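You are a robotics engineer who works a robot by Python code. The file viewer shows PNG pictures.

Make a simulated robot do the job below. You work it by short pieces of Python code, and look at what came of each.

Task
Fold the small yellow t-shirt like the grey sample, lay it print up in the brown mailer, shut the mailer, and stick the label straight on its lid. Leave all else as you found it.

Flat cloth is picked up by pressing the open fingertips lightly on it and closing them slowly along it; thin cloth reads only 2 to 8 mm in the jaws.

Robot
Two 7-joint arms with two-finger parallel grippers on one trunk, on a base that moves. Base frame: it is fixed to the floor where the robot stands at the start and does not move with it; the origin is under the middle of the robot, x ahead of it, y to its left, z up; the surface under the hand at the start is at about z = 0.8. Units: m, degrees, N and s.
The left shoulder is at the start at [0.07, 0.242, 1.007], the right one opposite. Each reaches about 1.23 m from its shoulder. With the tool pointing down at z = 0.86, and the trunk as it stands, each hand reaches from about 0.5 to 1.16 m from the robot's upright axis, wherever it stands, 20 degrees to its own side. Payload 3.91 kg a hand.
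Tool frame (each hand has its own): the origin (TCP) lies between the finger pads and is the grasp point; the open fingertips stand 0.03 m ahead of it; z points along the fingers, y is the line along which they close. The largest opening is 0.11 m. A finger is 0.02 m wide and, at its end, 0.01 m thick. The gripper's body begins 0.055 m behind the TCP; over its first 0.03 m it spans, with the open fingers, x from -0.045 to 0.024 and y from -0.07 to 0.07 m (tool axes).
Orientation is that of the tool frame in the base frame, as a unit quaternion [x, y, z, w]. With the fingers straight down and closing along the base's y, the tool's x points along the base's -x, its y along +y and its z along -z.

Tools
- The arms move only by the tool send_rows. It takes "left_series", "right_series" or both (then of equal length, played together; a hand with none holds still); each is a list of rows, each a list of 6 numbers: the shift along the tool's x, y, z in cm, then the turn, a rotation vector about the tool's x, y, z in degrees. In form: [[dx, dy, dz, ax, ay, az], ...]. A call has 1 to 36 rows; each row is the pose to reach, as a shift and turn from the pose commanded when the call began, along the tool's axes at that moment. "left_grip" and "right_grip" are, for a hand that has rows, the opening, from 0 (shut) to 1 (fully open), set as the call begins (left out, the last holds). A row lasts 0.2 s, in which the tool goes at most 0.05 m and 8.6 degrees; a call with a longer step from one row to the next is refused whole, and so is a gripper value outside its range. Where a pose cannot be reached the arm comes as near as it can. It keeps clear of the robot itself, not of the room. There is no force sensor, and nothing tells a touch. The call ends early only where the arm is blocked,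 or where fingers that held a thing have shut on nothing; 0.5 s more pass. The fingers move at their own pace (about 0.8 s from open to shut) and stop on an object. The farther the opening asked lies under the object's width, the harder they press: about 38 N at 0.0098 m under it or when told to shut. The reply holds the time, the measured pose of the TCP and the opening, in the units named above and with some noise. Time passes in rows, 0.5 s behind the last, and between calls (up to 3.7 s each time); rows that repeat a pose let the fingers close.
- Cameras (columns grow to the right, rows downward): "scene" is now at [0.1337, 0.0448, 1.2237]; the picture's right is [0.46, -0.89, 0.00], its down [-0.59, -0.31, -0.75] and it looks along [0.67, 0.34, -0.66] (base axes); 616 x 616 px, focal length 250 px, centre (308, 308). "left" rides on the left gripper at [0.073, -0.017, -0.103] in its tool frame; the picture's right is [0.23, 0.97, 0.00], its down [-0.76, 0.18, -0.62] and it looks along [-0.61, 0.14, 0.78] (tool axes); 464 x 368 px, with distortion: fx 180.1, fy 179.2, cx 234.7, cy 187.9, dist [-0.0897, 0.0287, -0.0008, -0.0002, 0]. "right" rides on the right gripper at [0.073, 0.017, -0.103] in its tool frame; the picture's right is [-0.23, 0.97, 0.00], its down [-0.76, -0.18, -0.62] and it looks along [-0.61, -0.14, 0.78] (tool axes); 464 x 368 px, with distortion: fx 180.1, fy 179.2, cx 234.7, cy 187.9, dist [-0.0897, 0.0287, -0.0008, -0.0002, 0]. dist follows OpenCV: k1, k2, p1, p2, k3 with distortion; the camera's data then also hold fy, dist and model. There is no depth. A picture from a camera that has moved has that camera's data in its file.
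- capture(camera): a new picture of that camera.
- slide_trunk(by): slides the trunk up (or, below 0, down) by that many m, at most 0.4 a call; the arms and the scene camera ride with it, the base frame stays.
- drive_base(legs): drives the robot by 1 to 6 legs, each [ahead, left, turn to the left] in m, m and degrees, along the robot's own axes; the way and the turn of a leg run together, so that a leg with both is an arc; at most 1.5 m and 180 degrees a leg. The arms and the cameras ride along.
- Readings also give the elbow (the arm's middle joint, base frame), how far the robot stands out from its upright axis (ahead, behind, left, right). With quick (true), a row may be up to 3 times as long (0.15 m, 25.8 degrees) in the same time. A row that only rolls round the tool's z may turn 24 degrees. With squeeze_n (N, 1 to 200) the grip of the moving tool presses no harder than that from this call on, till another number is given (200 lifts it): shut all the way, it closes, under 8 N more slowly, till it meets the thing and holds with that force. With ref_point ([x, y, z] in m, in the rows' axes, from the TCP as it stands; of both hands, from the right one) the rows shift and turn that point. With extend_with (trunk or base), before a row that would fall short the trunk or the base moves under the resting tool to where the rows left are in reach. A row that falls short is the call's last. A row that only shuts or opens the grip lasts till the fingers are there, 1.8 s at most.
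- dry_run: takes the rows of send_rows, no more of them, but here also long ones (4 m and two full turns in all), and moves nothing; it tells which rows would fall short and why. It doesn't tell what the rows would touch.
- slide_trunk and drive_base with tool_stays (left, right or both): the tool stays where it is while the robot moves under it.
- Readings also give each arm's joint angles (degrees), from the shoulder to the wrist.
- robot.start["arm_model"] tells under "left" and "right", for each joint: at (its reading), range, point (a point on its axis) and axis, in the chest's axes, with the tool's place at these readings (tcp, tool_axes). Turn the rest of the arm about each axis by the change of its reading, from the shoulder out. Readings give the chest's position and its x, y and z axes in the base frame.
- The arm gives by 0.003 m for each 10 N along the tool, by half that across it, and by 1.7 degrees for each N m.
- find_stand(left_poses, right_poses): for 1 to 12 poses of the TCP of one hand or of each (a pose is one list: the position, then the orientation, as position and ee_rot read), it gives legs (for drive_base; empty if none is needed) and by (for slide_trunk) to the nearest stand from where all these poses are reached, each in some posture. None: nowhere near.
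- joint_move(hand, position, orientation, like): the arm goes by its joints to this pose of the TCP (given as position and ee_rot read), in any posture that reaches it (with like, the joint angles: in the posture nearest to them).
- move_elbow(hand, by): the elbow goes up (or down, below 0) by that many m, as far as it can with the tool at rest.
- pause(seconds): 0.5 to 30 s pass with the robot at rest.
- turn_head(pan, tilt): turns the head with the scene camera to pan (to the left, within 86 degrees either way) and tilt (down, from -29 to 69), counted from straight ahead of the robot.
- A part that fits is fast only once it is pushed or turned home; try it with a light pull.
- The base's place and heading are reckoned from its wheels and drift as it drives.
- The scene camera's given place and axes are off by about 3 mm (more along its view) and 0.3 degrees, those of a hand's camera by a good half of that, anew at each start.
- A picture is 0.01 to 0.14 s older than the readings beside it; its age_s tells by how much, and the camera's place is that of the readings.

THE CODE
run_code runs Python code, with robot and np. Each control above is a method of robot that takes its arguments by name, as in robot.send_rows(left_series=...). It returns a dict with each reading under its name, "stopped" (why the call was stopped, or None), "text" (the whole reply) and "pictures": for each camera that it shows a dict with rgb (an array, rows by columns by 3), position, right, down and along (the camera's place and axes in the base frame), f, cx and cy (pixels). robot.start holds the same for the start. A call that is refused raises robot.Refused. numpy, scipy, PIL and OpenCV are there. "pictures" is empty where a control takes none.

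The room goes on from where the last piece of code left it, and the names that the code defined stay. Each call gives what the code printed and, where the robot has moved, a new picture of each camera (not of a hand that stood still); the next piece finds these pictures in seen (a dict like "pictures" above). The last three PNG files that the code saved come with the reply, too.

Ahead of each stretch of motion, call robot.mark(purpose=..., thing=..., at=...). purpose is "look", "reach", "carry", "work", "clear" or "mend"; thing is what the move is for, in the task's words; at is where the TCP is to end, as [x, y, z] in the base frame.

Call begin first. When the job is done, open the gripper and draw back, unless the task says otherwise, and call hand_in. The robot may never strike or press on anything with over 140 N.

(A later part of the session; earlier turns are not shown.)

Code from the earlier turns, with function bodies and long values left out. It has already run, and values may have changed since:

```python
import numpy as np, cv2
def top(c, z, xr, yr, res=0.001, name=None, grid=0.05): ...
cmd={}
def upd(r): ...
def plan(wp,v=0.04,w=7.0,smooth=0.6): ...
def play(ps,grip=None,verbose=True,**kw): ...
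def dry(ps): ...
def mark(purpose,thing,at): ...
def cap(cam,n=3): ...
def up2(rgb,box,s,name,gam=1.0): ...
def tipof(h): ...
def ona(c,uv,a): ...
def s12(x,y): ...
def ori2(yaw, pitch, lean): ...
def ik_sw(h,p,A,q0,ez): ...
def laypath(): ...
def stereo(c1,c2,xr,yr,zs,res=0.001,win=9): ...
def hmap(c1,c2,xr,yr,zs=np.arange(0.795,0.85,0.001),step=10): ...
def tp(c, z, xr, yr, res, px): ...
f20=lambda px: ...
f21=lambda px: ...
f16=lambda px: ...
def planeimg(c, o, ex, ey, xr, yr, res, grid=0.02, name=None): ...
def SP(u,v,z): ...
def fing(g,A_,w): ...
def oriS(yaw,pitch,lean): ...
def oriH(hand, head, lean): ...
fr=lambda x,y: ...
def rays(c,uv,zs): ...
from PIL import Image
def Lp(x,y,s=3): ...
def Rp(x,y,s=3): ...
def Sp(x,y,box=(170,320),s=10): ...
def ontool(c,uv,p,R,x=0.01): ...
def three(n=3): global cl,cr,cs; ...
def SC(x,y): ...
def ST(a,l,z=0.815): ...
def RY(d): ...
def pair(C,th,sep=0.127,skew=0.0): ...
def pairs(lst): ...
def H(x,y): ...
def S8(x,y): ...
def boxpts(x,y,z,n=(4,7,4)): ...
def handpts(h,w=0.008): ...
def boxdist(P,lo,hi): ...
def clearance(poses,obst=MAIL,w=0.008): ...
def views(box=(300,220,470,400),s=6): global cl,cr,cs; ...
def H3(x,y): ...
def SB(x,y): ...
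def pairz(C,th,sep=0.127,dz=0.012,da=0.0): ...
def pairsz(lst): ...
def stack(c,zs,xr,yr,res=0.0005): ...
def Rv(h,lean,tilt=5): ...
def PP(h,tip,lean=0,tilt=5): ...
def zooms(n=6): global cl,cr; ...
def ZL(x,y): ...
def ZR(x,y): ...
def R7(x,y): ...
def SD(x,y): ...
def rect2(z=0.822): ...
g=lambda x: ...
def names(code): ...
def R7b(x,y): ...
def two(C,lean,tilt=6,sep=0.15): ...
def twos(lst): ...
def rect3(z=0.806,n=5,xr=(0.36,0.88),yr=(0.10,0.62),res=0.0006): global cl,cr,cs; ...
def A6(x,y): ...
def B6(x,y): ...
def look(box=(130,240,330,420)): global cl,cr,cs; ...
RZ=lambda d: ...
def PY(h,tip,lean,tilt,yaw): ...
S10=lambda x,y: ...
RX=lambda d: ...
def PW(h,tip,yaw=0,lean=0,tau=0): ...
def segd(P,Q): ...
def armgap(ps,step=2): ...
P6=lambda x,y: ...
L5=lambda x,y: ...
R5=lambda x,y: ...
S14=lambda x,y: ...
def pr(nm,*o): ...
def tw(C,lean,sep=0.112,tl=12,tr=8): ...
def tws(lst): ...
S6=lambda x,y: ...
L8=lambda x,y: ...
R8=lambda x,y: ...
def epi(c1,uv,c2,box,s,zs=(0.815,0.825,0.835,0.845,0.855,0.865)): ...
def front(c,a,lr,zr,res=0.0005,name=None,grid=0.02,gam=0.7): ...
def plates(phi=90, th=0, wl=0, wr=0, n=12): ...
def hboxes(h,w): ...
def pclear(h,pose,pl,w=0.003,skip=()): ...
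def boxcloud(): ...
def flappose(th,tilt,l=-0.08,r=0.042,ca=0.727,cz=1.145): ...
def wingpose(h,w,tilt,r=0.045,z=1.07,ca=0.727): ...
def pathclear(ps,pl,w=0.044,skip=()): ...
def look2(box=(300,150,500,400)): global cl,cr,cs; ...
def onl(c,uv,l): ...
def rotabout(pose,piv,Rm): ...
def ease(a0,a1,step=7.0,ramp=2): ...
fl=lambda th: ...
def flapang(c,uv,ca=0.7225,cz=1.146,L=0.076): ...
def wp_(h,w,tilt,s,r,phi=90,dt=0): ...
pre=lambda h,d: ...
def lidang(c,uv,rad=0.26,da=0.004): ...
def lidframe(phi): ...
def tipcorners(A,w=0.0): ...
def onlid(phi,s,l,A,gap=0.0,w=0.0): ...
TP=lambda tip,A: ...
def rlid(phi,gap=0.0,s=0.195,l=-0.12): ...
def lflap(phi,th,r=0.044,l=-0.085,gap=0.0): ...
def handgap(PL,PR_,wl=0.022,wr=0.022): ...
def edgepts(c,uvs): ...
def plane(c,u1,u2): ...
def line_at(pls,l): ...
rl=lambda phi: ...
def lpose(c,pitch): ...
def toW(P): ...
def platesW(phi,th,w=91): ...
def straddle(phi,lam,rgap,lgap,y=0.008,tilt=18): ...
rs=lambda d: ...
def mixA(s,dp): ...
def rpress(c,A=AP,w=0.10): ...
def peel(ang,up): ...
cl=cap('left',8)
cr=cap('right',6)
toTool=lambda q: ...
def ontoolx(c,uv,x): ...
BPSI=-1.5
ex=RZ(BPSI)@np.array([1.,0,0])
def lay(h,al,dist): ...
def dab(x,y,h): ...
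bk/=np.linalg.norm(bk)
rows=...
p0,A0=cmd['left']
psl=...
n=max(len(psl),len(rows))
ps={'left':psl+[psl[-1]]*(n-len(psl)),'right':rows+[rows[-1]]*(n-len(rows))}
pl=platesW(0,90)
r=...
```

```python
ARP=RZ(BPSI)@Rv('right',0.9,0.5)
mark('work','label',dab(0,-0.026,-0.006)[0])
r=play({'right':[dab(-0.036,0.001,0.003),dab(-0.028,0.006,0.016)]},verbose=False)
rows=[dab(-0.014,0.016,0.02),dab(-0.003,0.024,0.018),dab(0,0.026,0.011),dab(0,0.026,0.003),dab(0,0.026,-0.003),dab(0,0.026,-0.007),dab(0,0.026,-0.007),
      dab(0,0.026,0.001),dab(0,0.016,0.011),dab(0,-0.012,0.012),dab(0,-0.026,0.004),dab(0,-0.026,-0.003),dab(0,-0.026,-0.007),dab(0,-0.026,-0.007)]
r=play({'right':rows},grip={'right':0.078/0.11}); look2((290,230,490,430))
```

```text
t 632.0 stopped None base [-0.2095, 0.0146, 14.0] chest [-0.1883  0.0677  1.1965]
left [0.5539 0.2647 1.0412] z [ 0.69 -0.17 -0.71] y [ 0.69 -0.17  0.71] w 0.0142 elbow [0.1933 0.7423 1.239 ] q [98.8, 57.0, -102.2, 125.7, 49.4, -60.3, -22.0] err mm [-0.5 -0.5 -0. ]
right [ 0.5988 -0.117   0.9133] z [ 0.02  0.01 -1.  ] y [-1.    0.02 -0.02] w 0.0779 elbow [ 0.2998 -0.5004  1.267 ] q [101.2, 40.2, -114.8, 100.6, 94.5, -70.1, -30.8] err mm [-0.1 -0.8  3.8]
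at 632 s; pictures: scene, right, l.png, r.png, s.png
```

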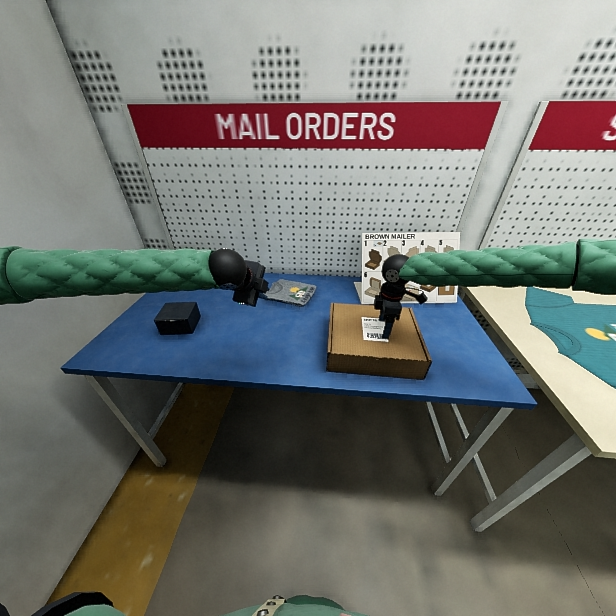

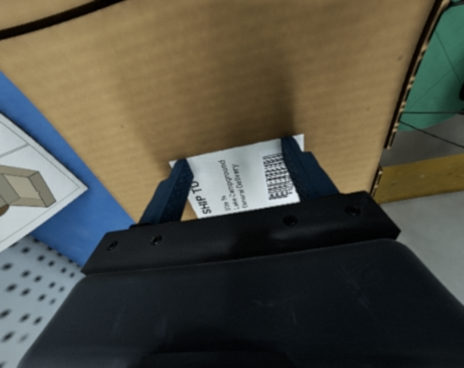

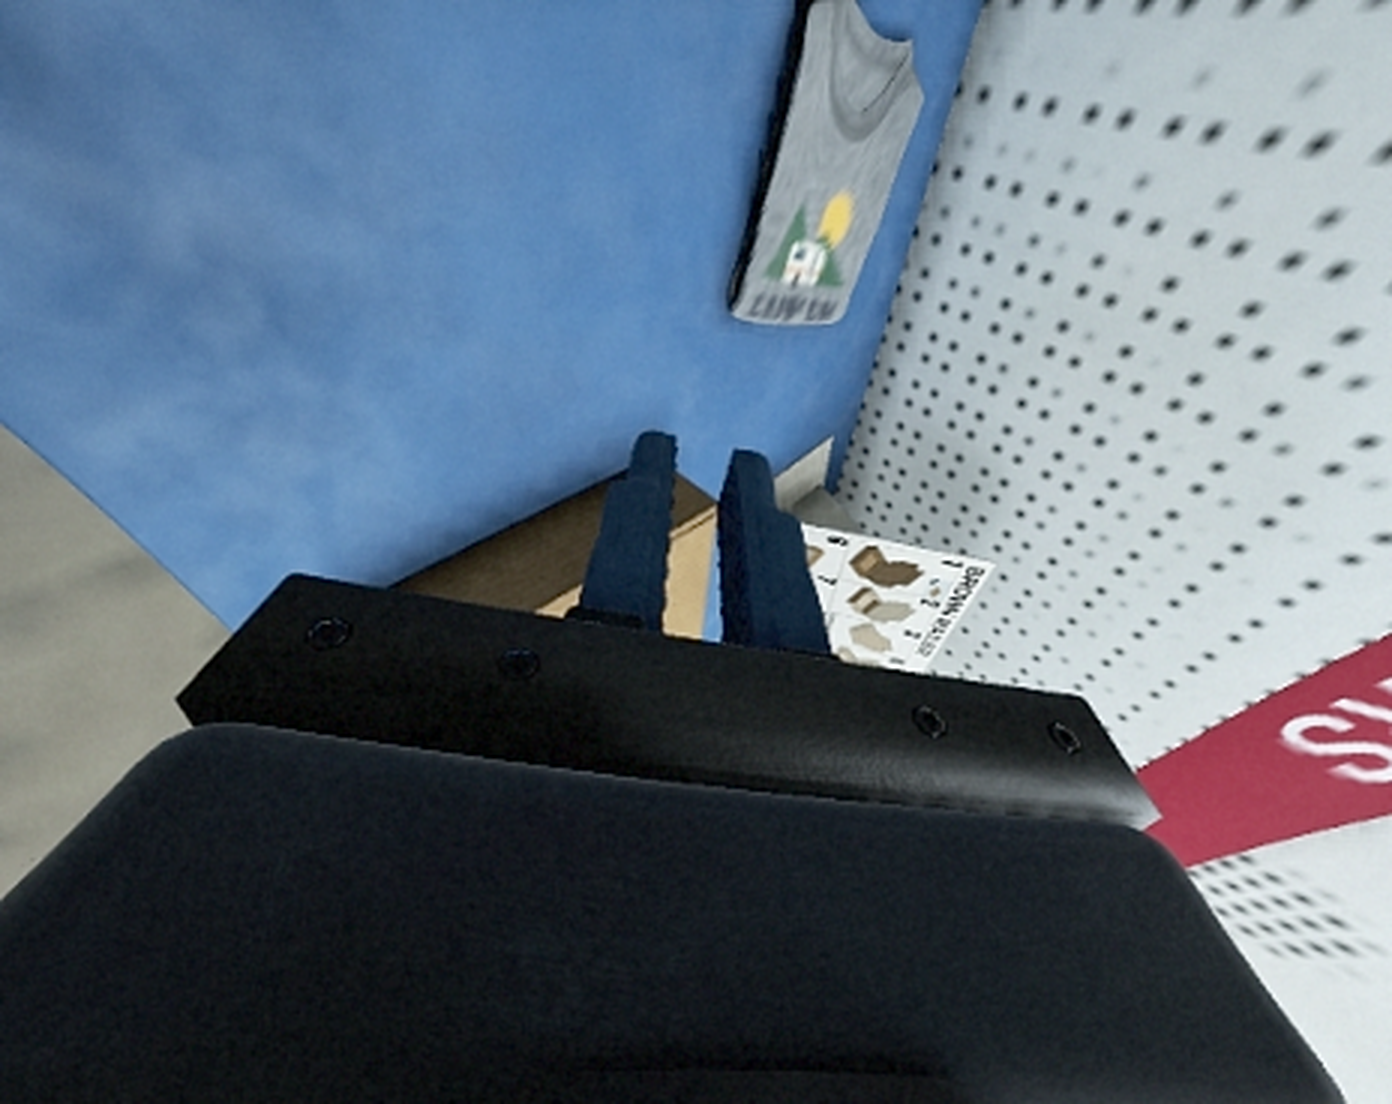

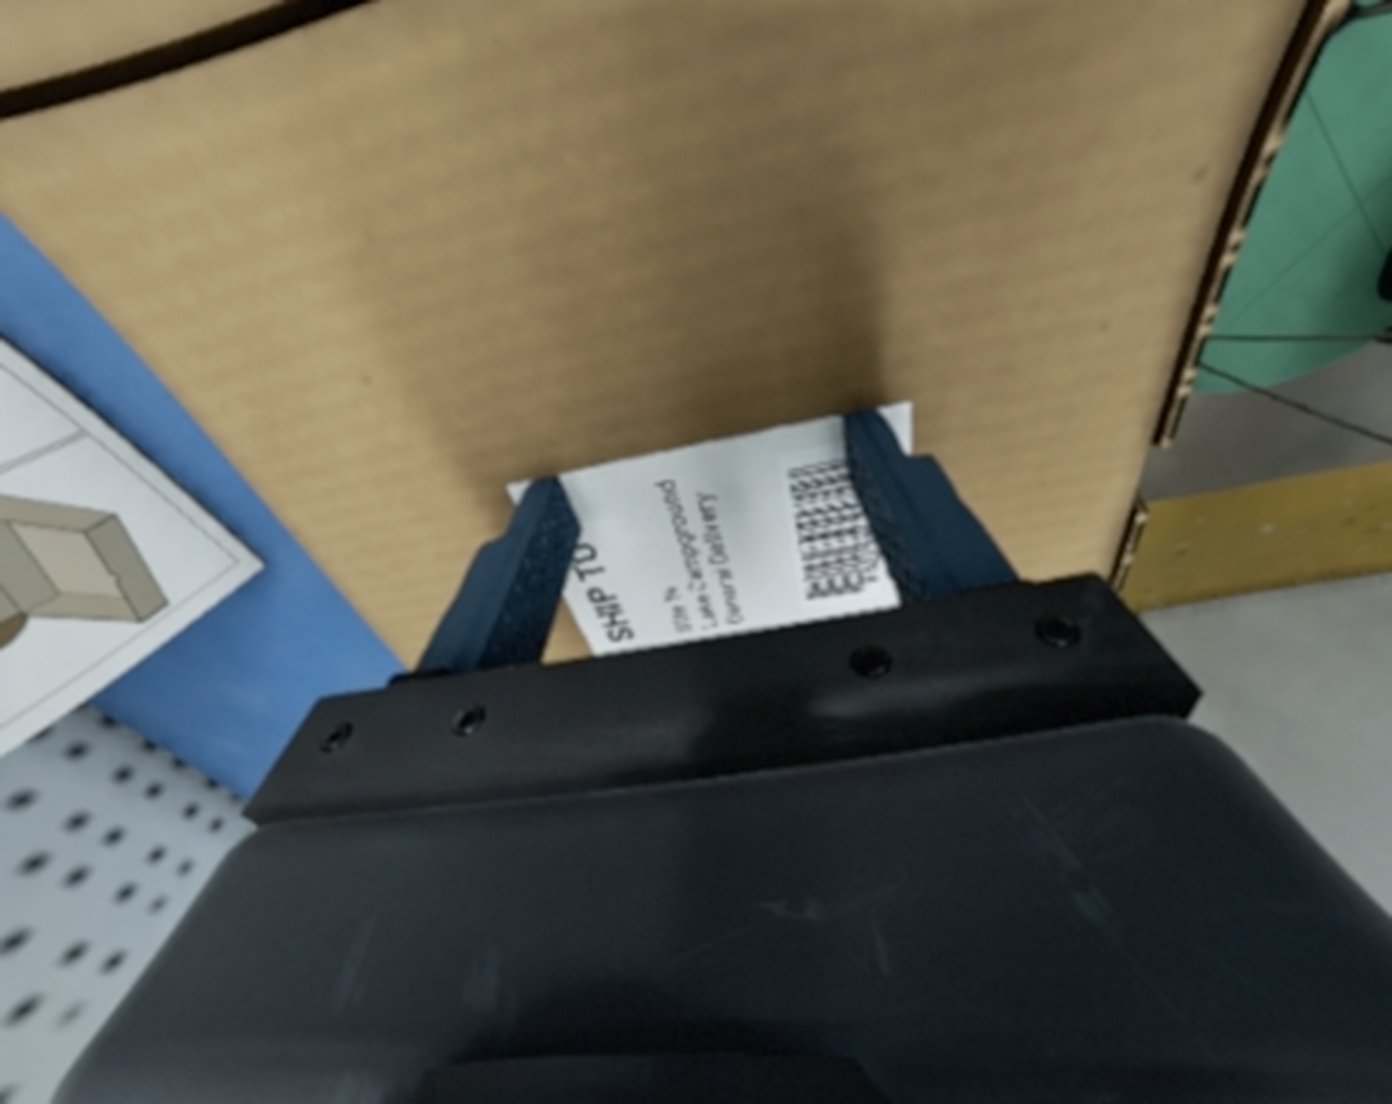

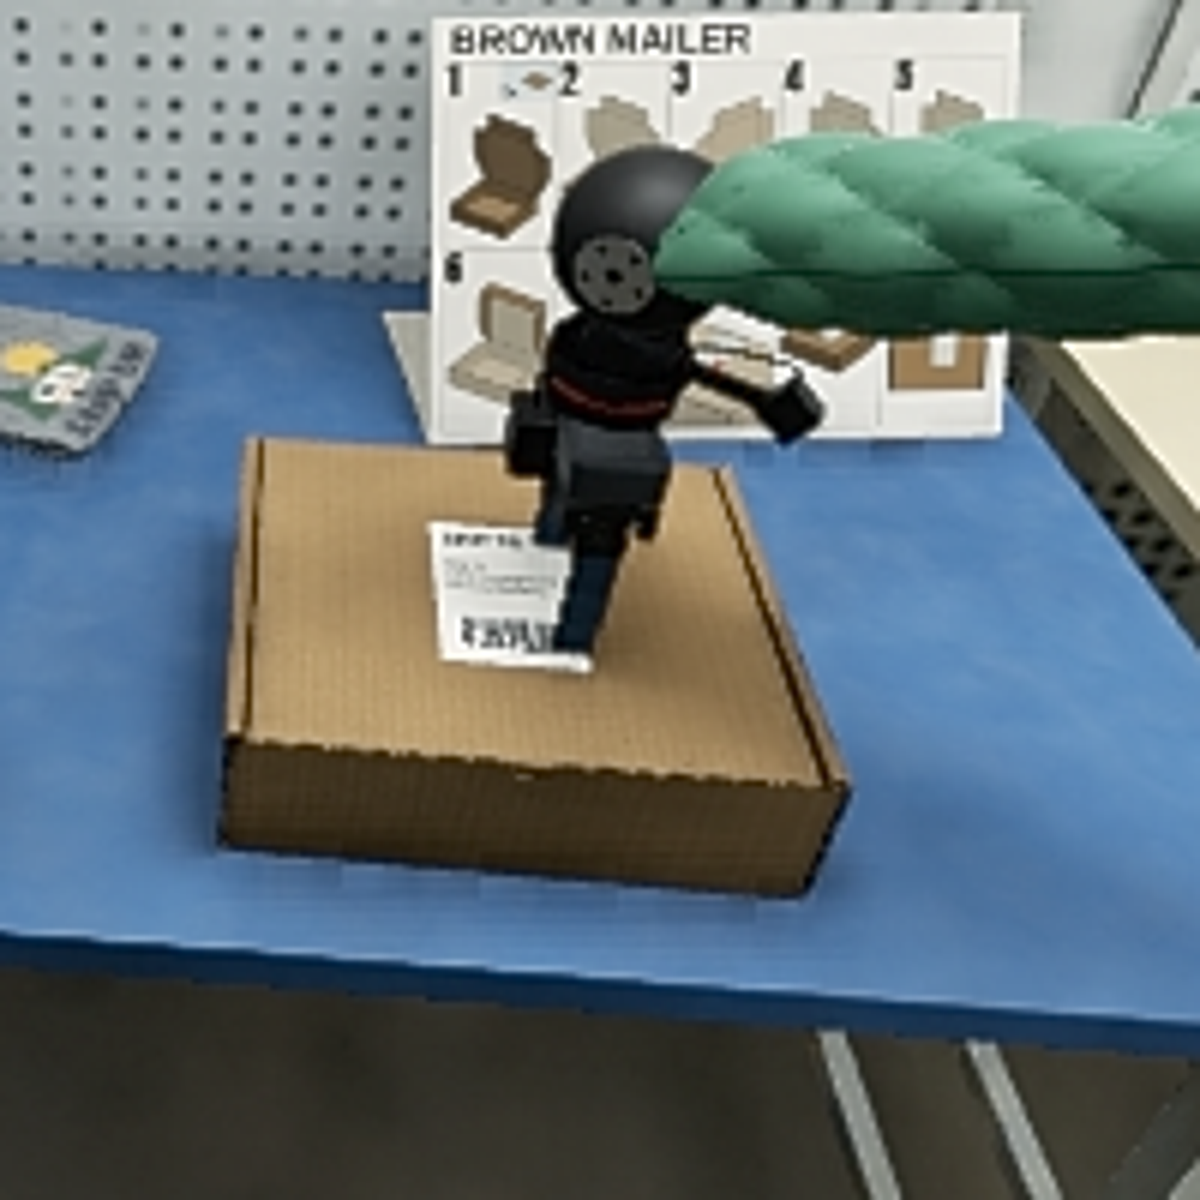

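```python
p0,A0=cmd['right']; RE=PP('right',(0.56,-0.31,1.06),4,14)
ps=plan({'right':[(p0+np.array([0,0,0.045]),A0),RE]},v=[0.022,0.038],w=6,smooth=0.6)
ps['left']=[cmd['left']]*len(ps['right'])
mark('clear','brown mailer',RE[0])
r=play(ps,grip={'left':0.8})
cs=cap('scene',12); cr=cap('right',6)
top(cs,0.885,(0.44,0.78),(-0.28,0.10),0.0004,'t.png',0.02)
top(cr,0.885,(0.44,0.78),(-0.28,0.10),0.0004,'r.png',0.02)
Image.fromarray(cs['rgb']).resize((1232,1232),Image.LANCZOS).save('s.png')
```

```text
t 635.2 stopped None base [-0.2095, 0.0145, 14.0] chest [-0.1887  0.0657  1.197 ]
left [0.5547 0.2653 1.0407] z [ 0.69 -0.17 -0.7 ] y [ 0.68 -0.17  0.71] w 0.0878 elbow [0.1916 0.7437 1.238 ] q [98.6, 57.3, -102.2, 125.6, 49.0, -60.0, -22.1] err mm [ 0.2  0.2 -0.5]
right [ 0.5569 -0.318   1.0892] z [ 0.07  0.24 -0.97] y [-1.    0.   -0.07] w 0.0779 elbow [ 0.1214 -0.6497  1.28  ] q [110.4, 64.6, -106.8, 105.0, 107.1, -77.1, -52.3] err mm [-1.1 -0.7  0.2]
at 635 s; pictures: scene, right, left, t.png, r.png, s.png
```

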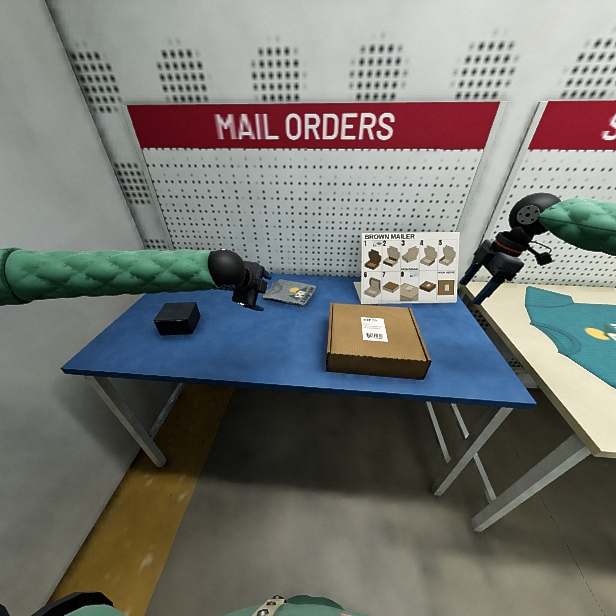

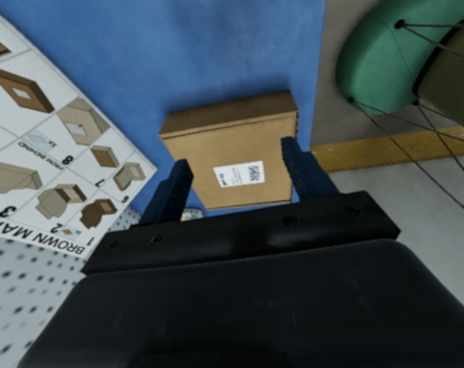

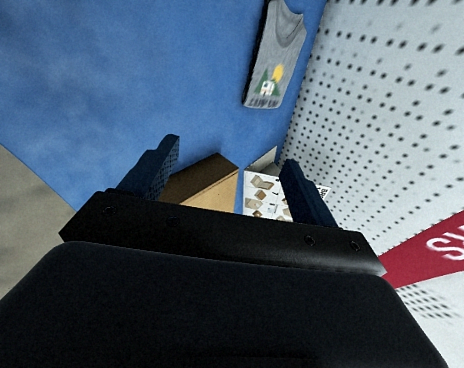

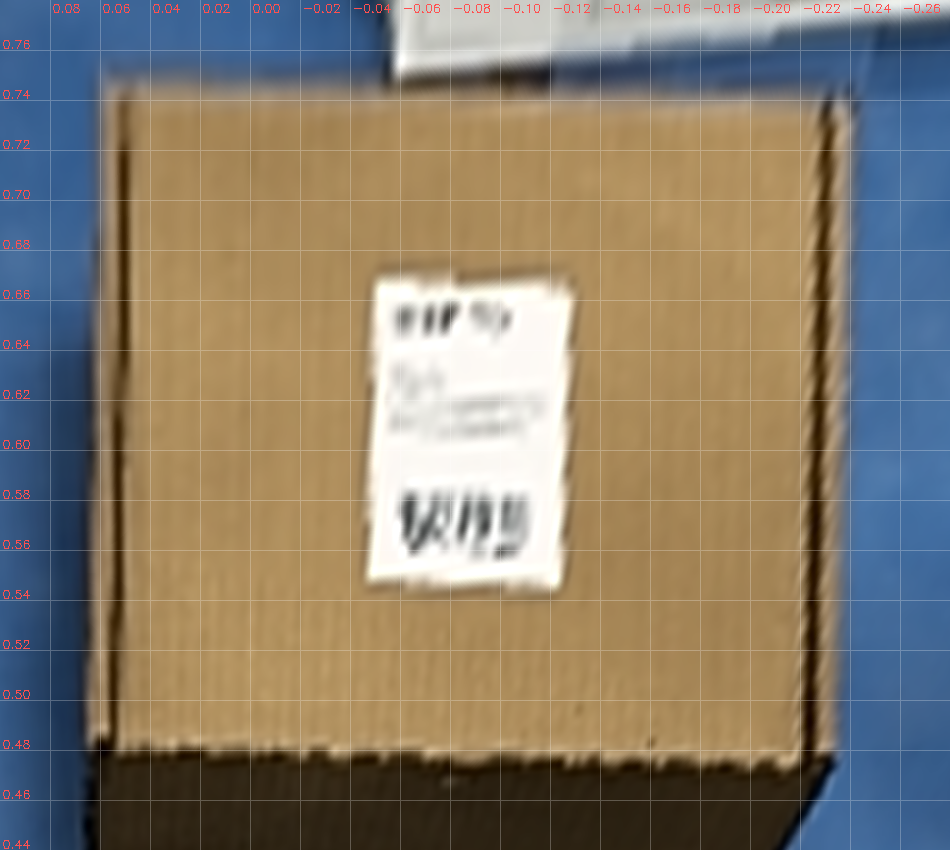

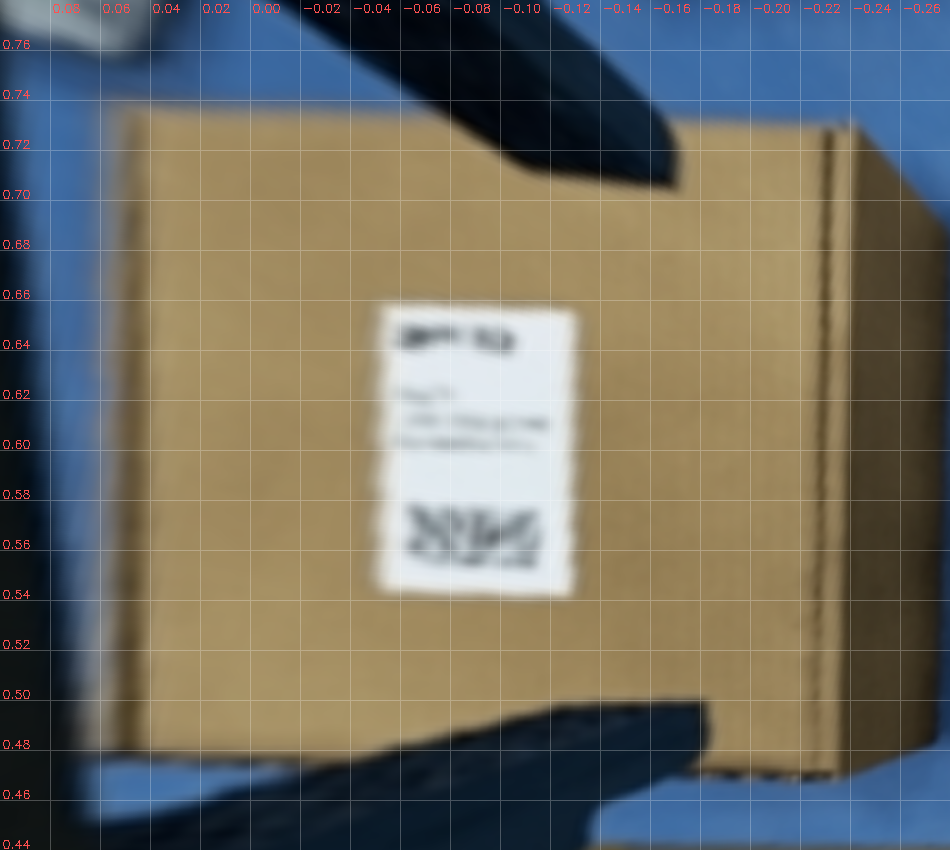

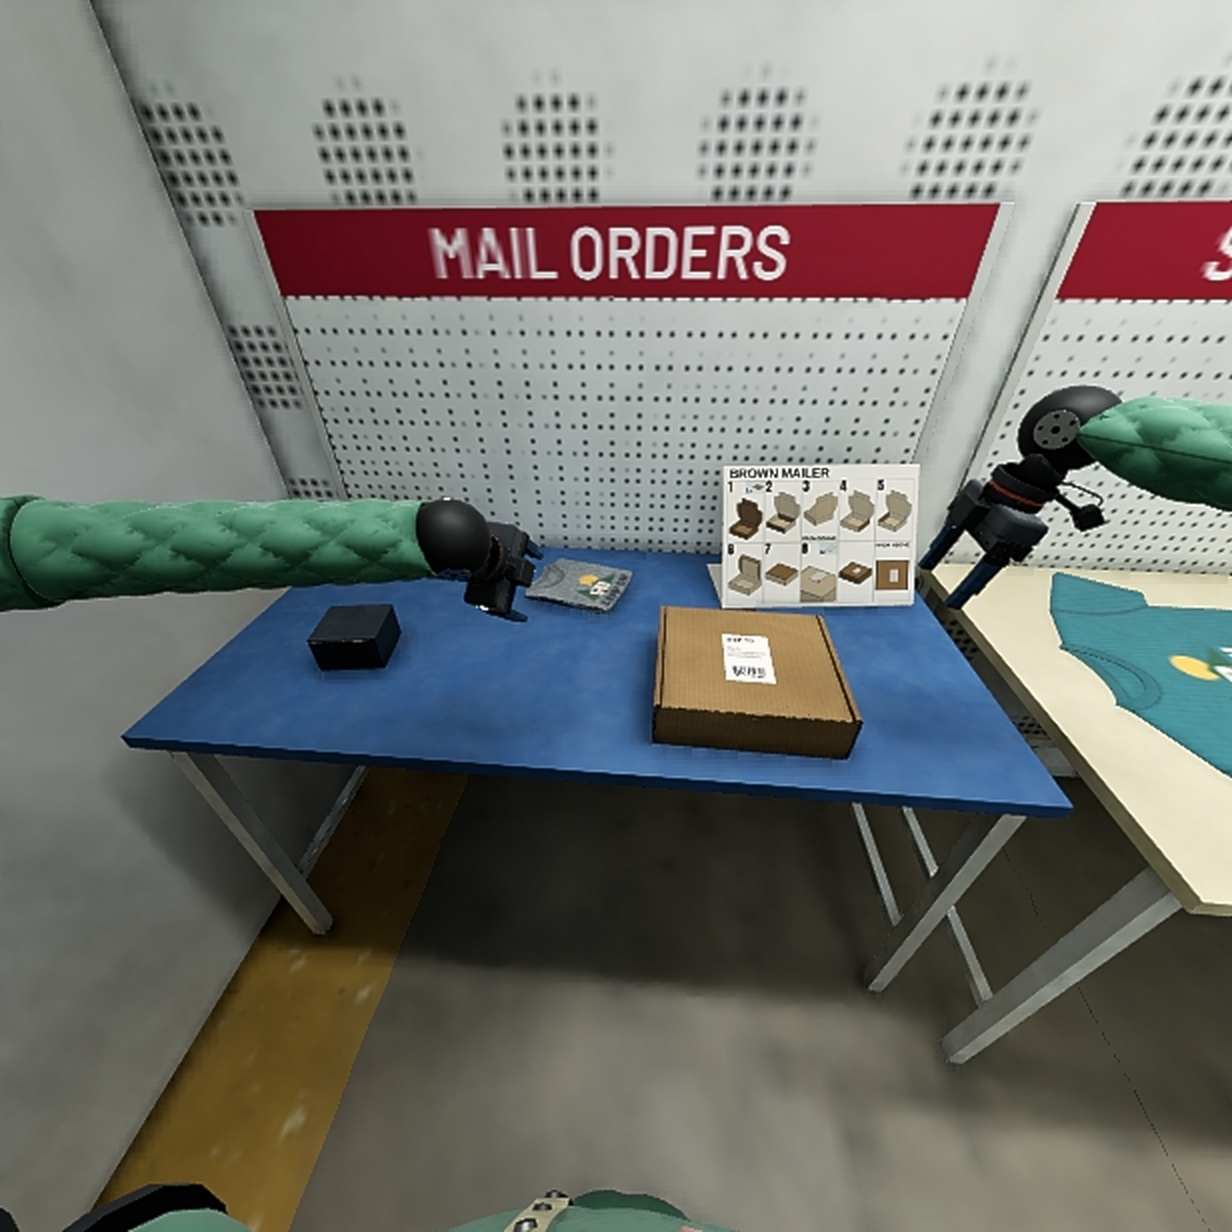

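```python
c0=cs; r=upd(robot.pause(seconds=6)); cs=cap('scene',12)
a_=top(c0,0.885,(0.44,0.78),(-0.28,0.10),0.0005,None,0); b_=top(cs,0.885,(0.44,0.78),(-0.28,0.10),0.0005,None,0)
print('mean diff',np.abs(a_.astype(float)-b_).mean())
up2(cs['rgb'],(315,290,445,390),9,'s.png',0.8)
```

```text
mean diff 1.0040138028895769
at 641 s; pictures: scene, s.png
```

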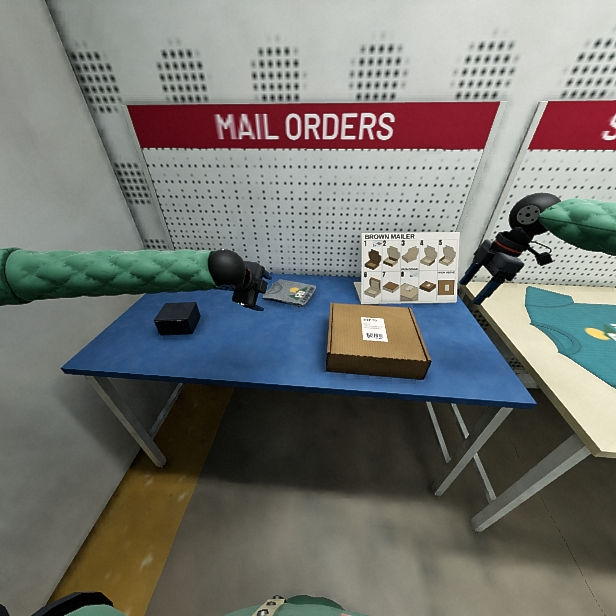

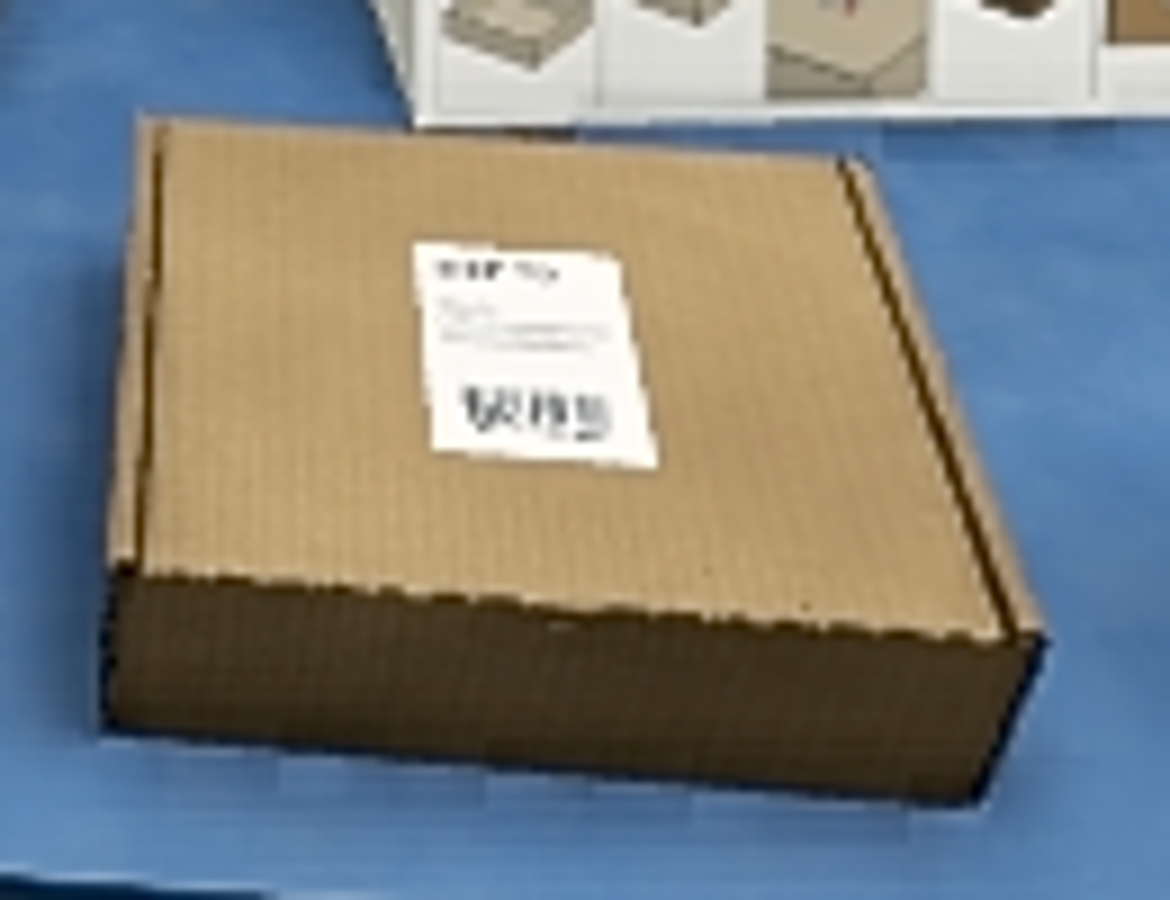

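Request:
hand_in()

```text
Handed in.
```

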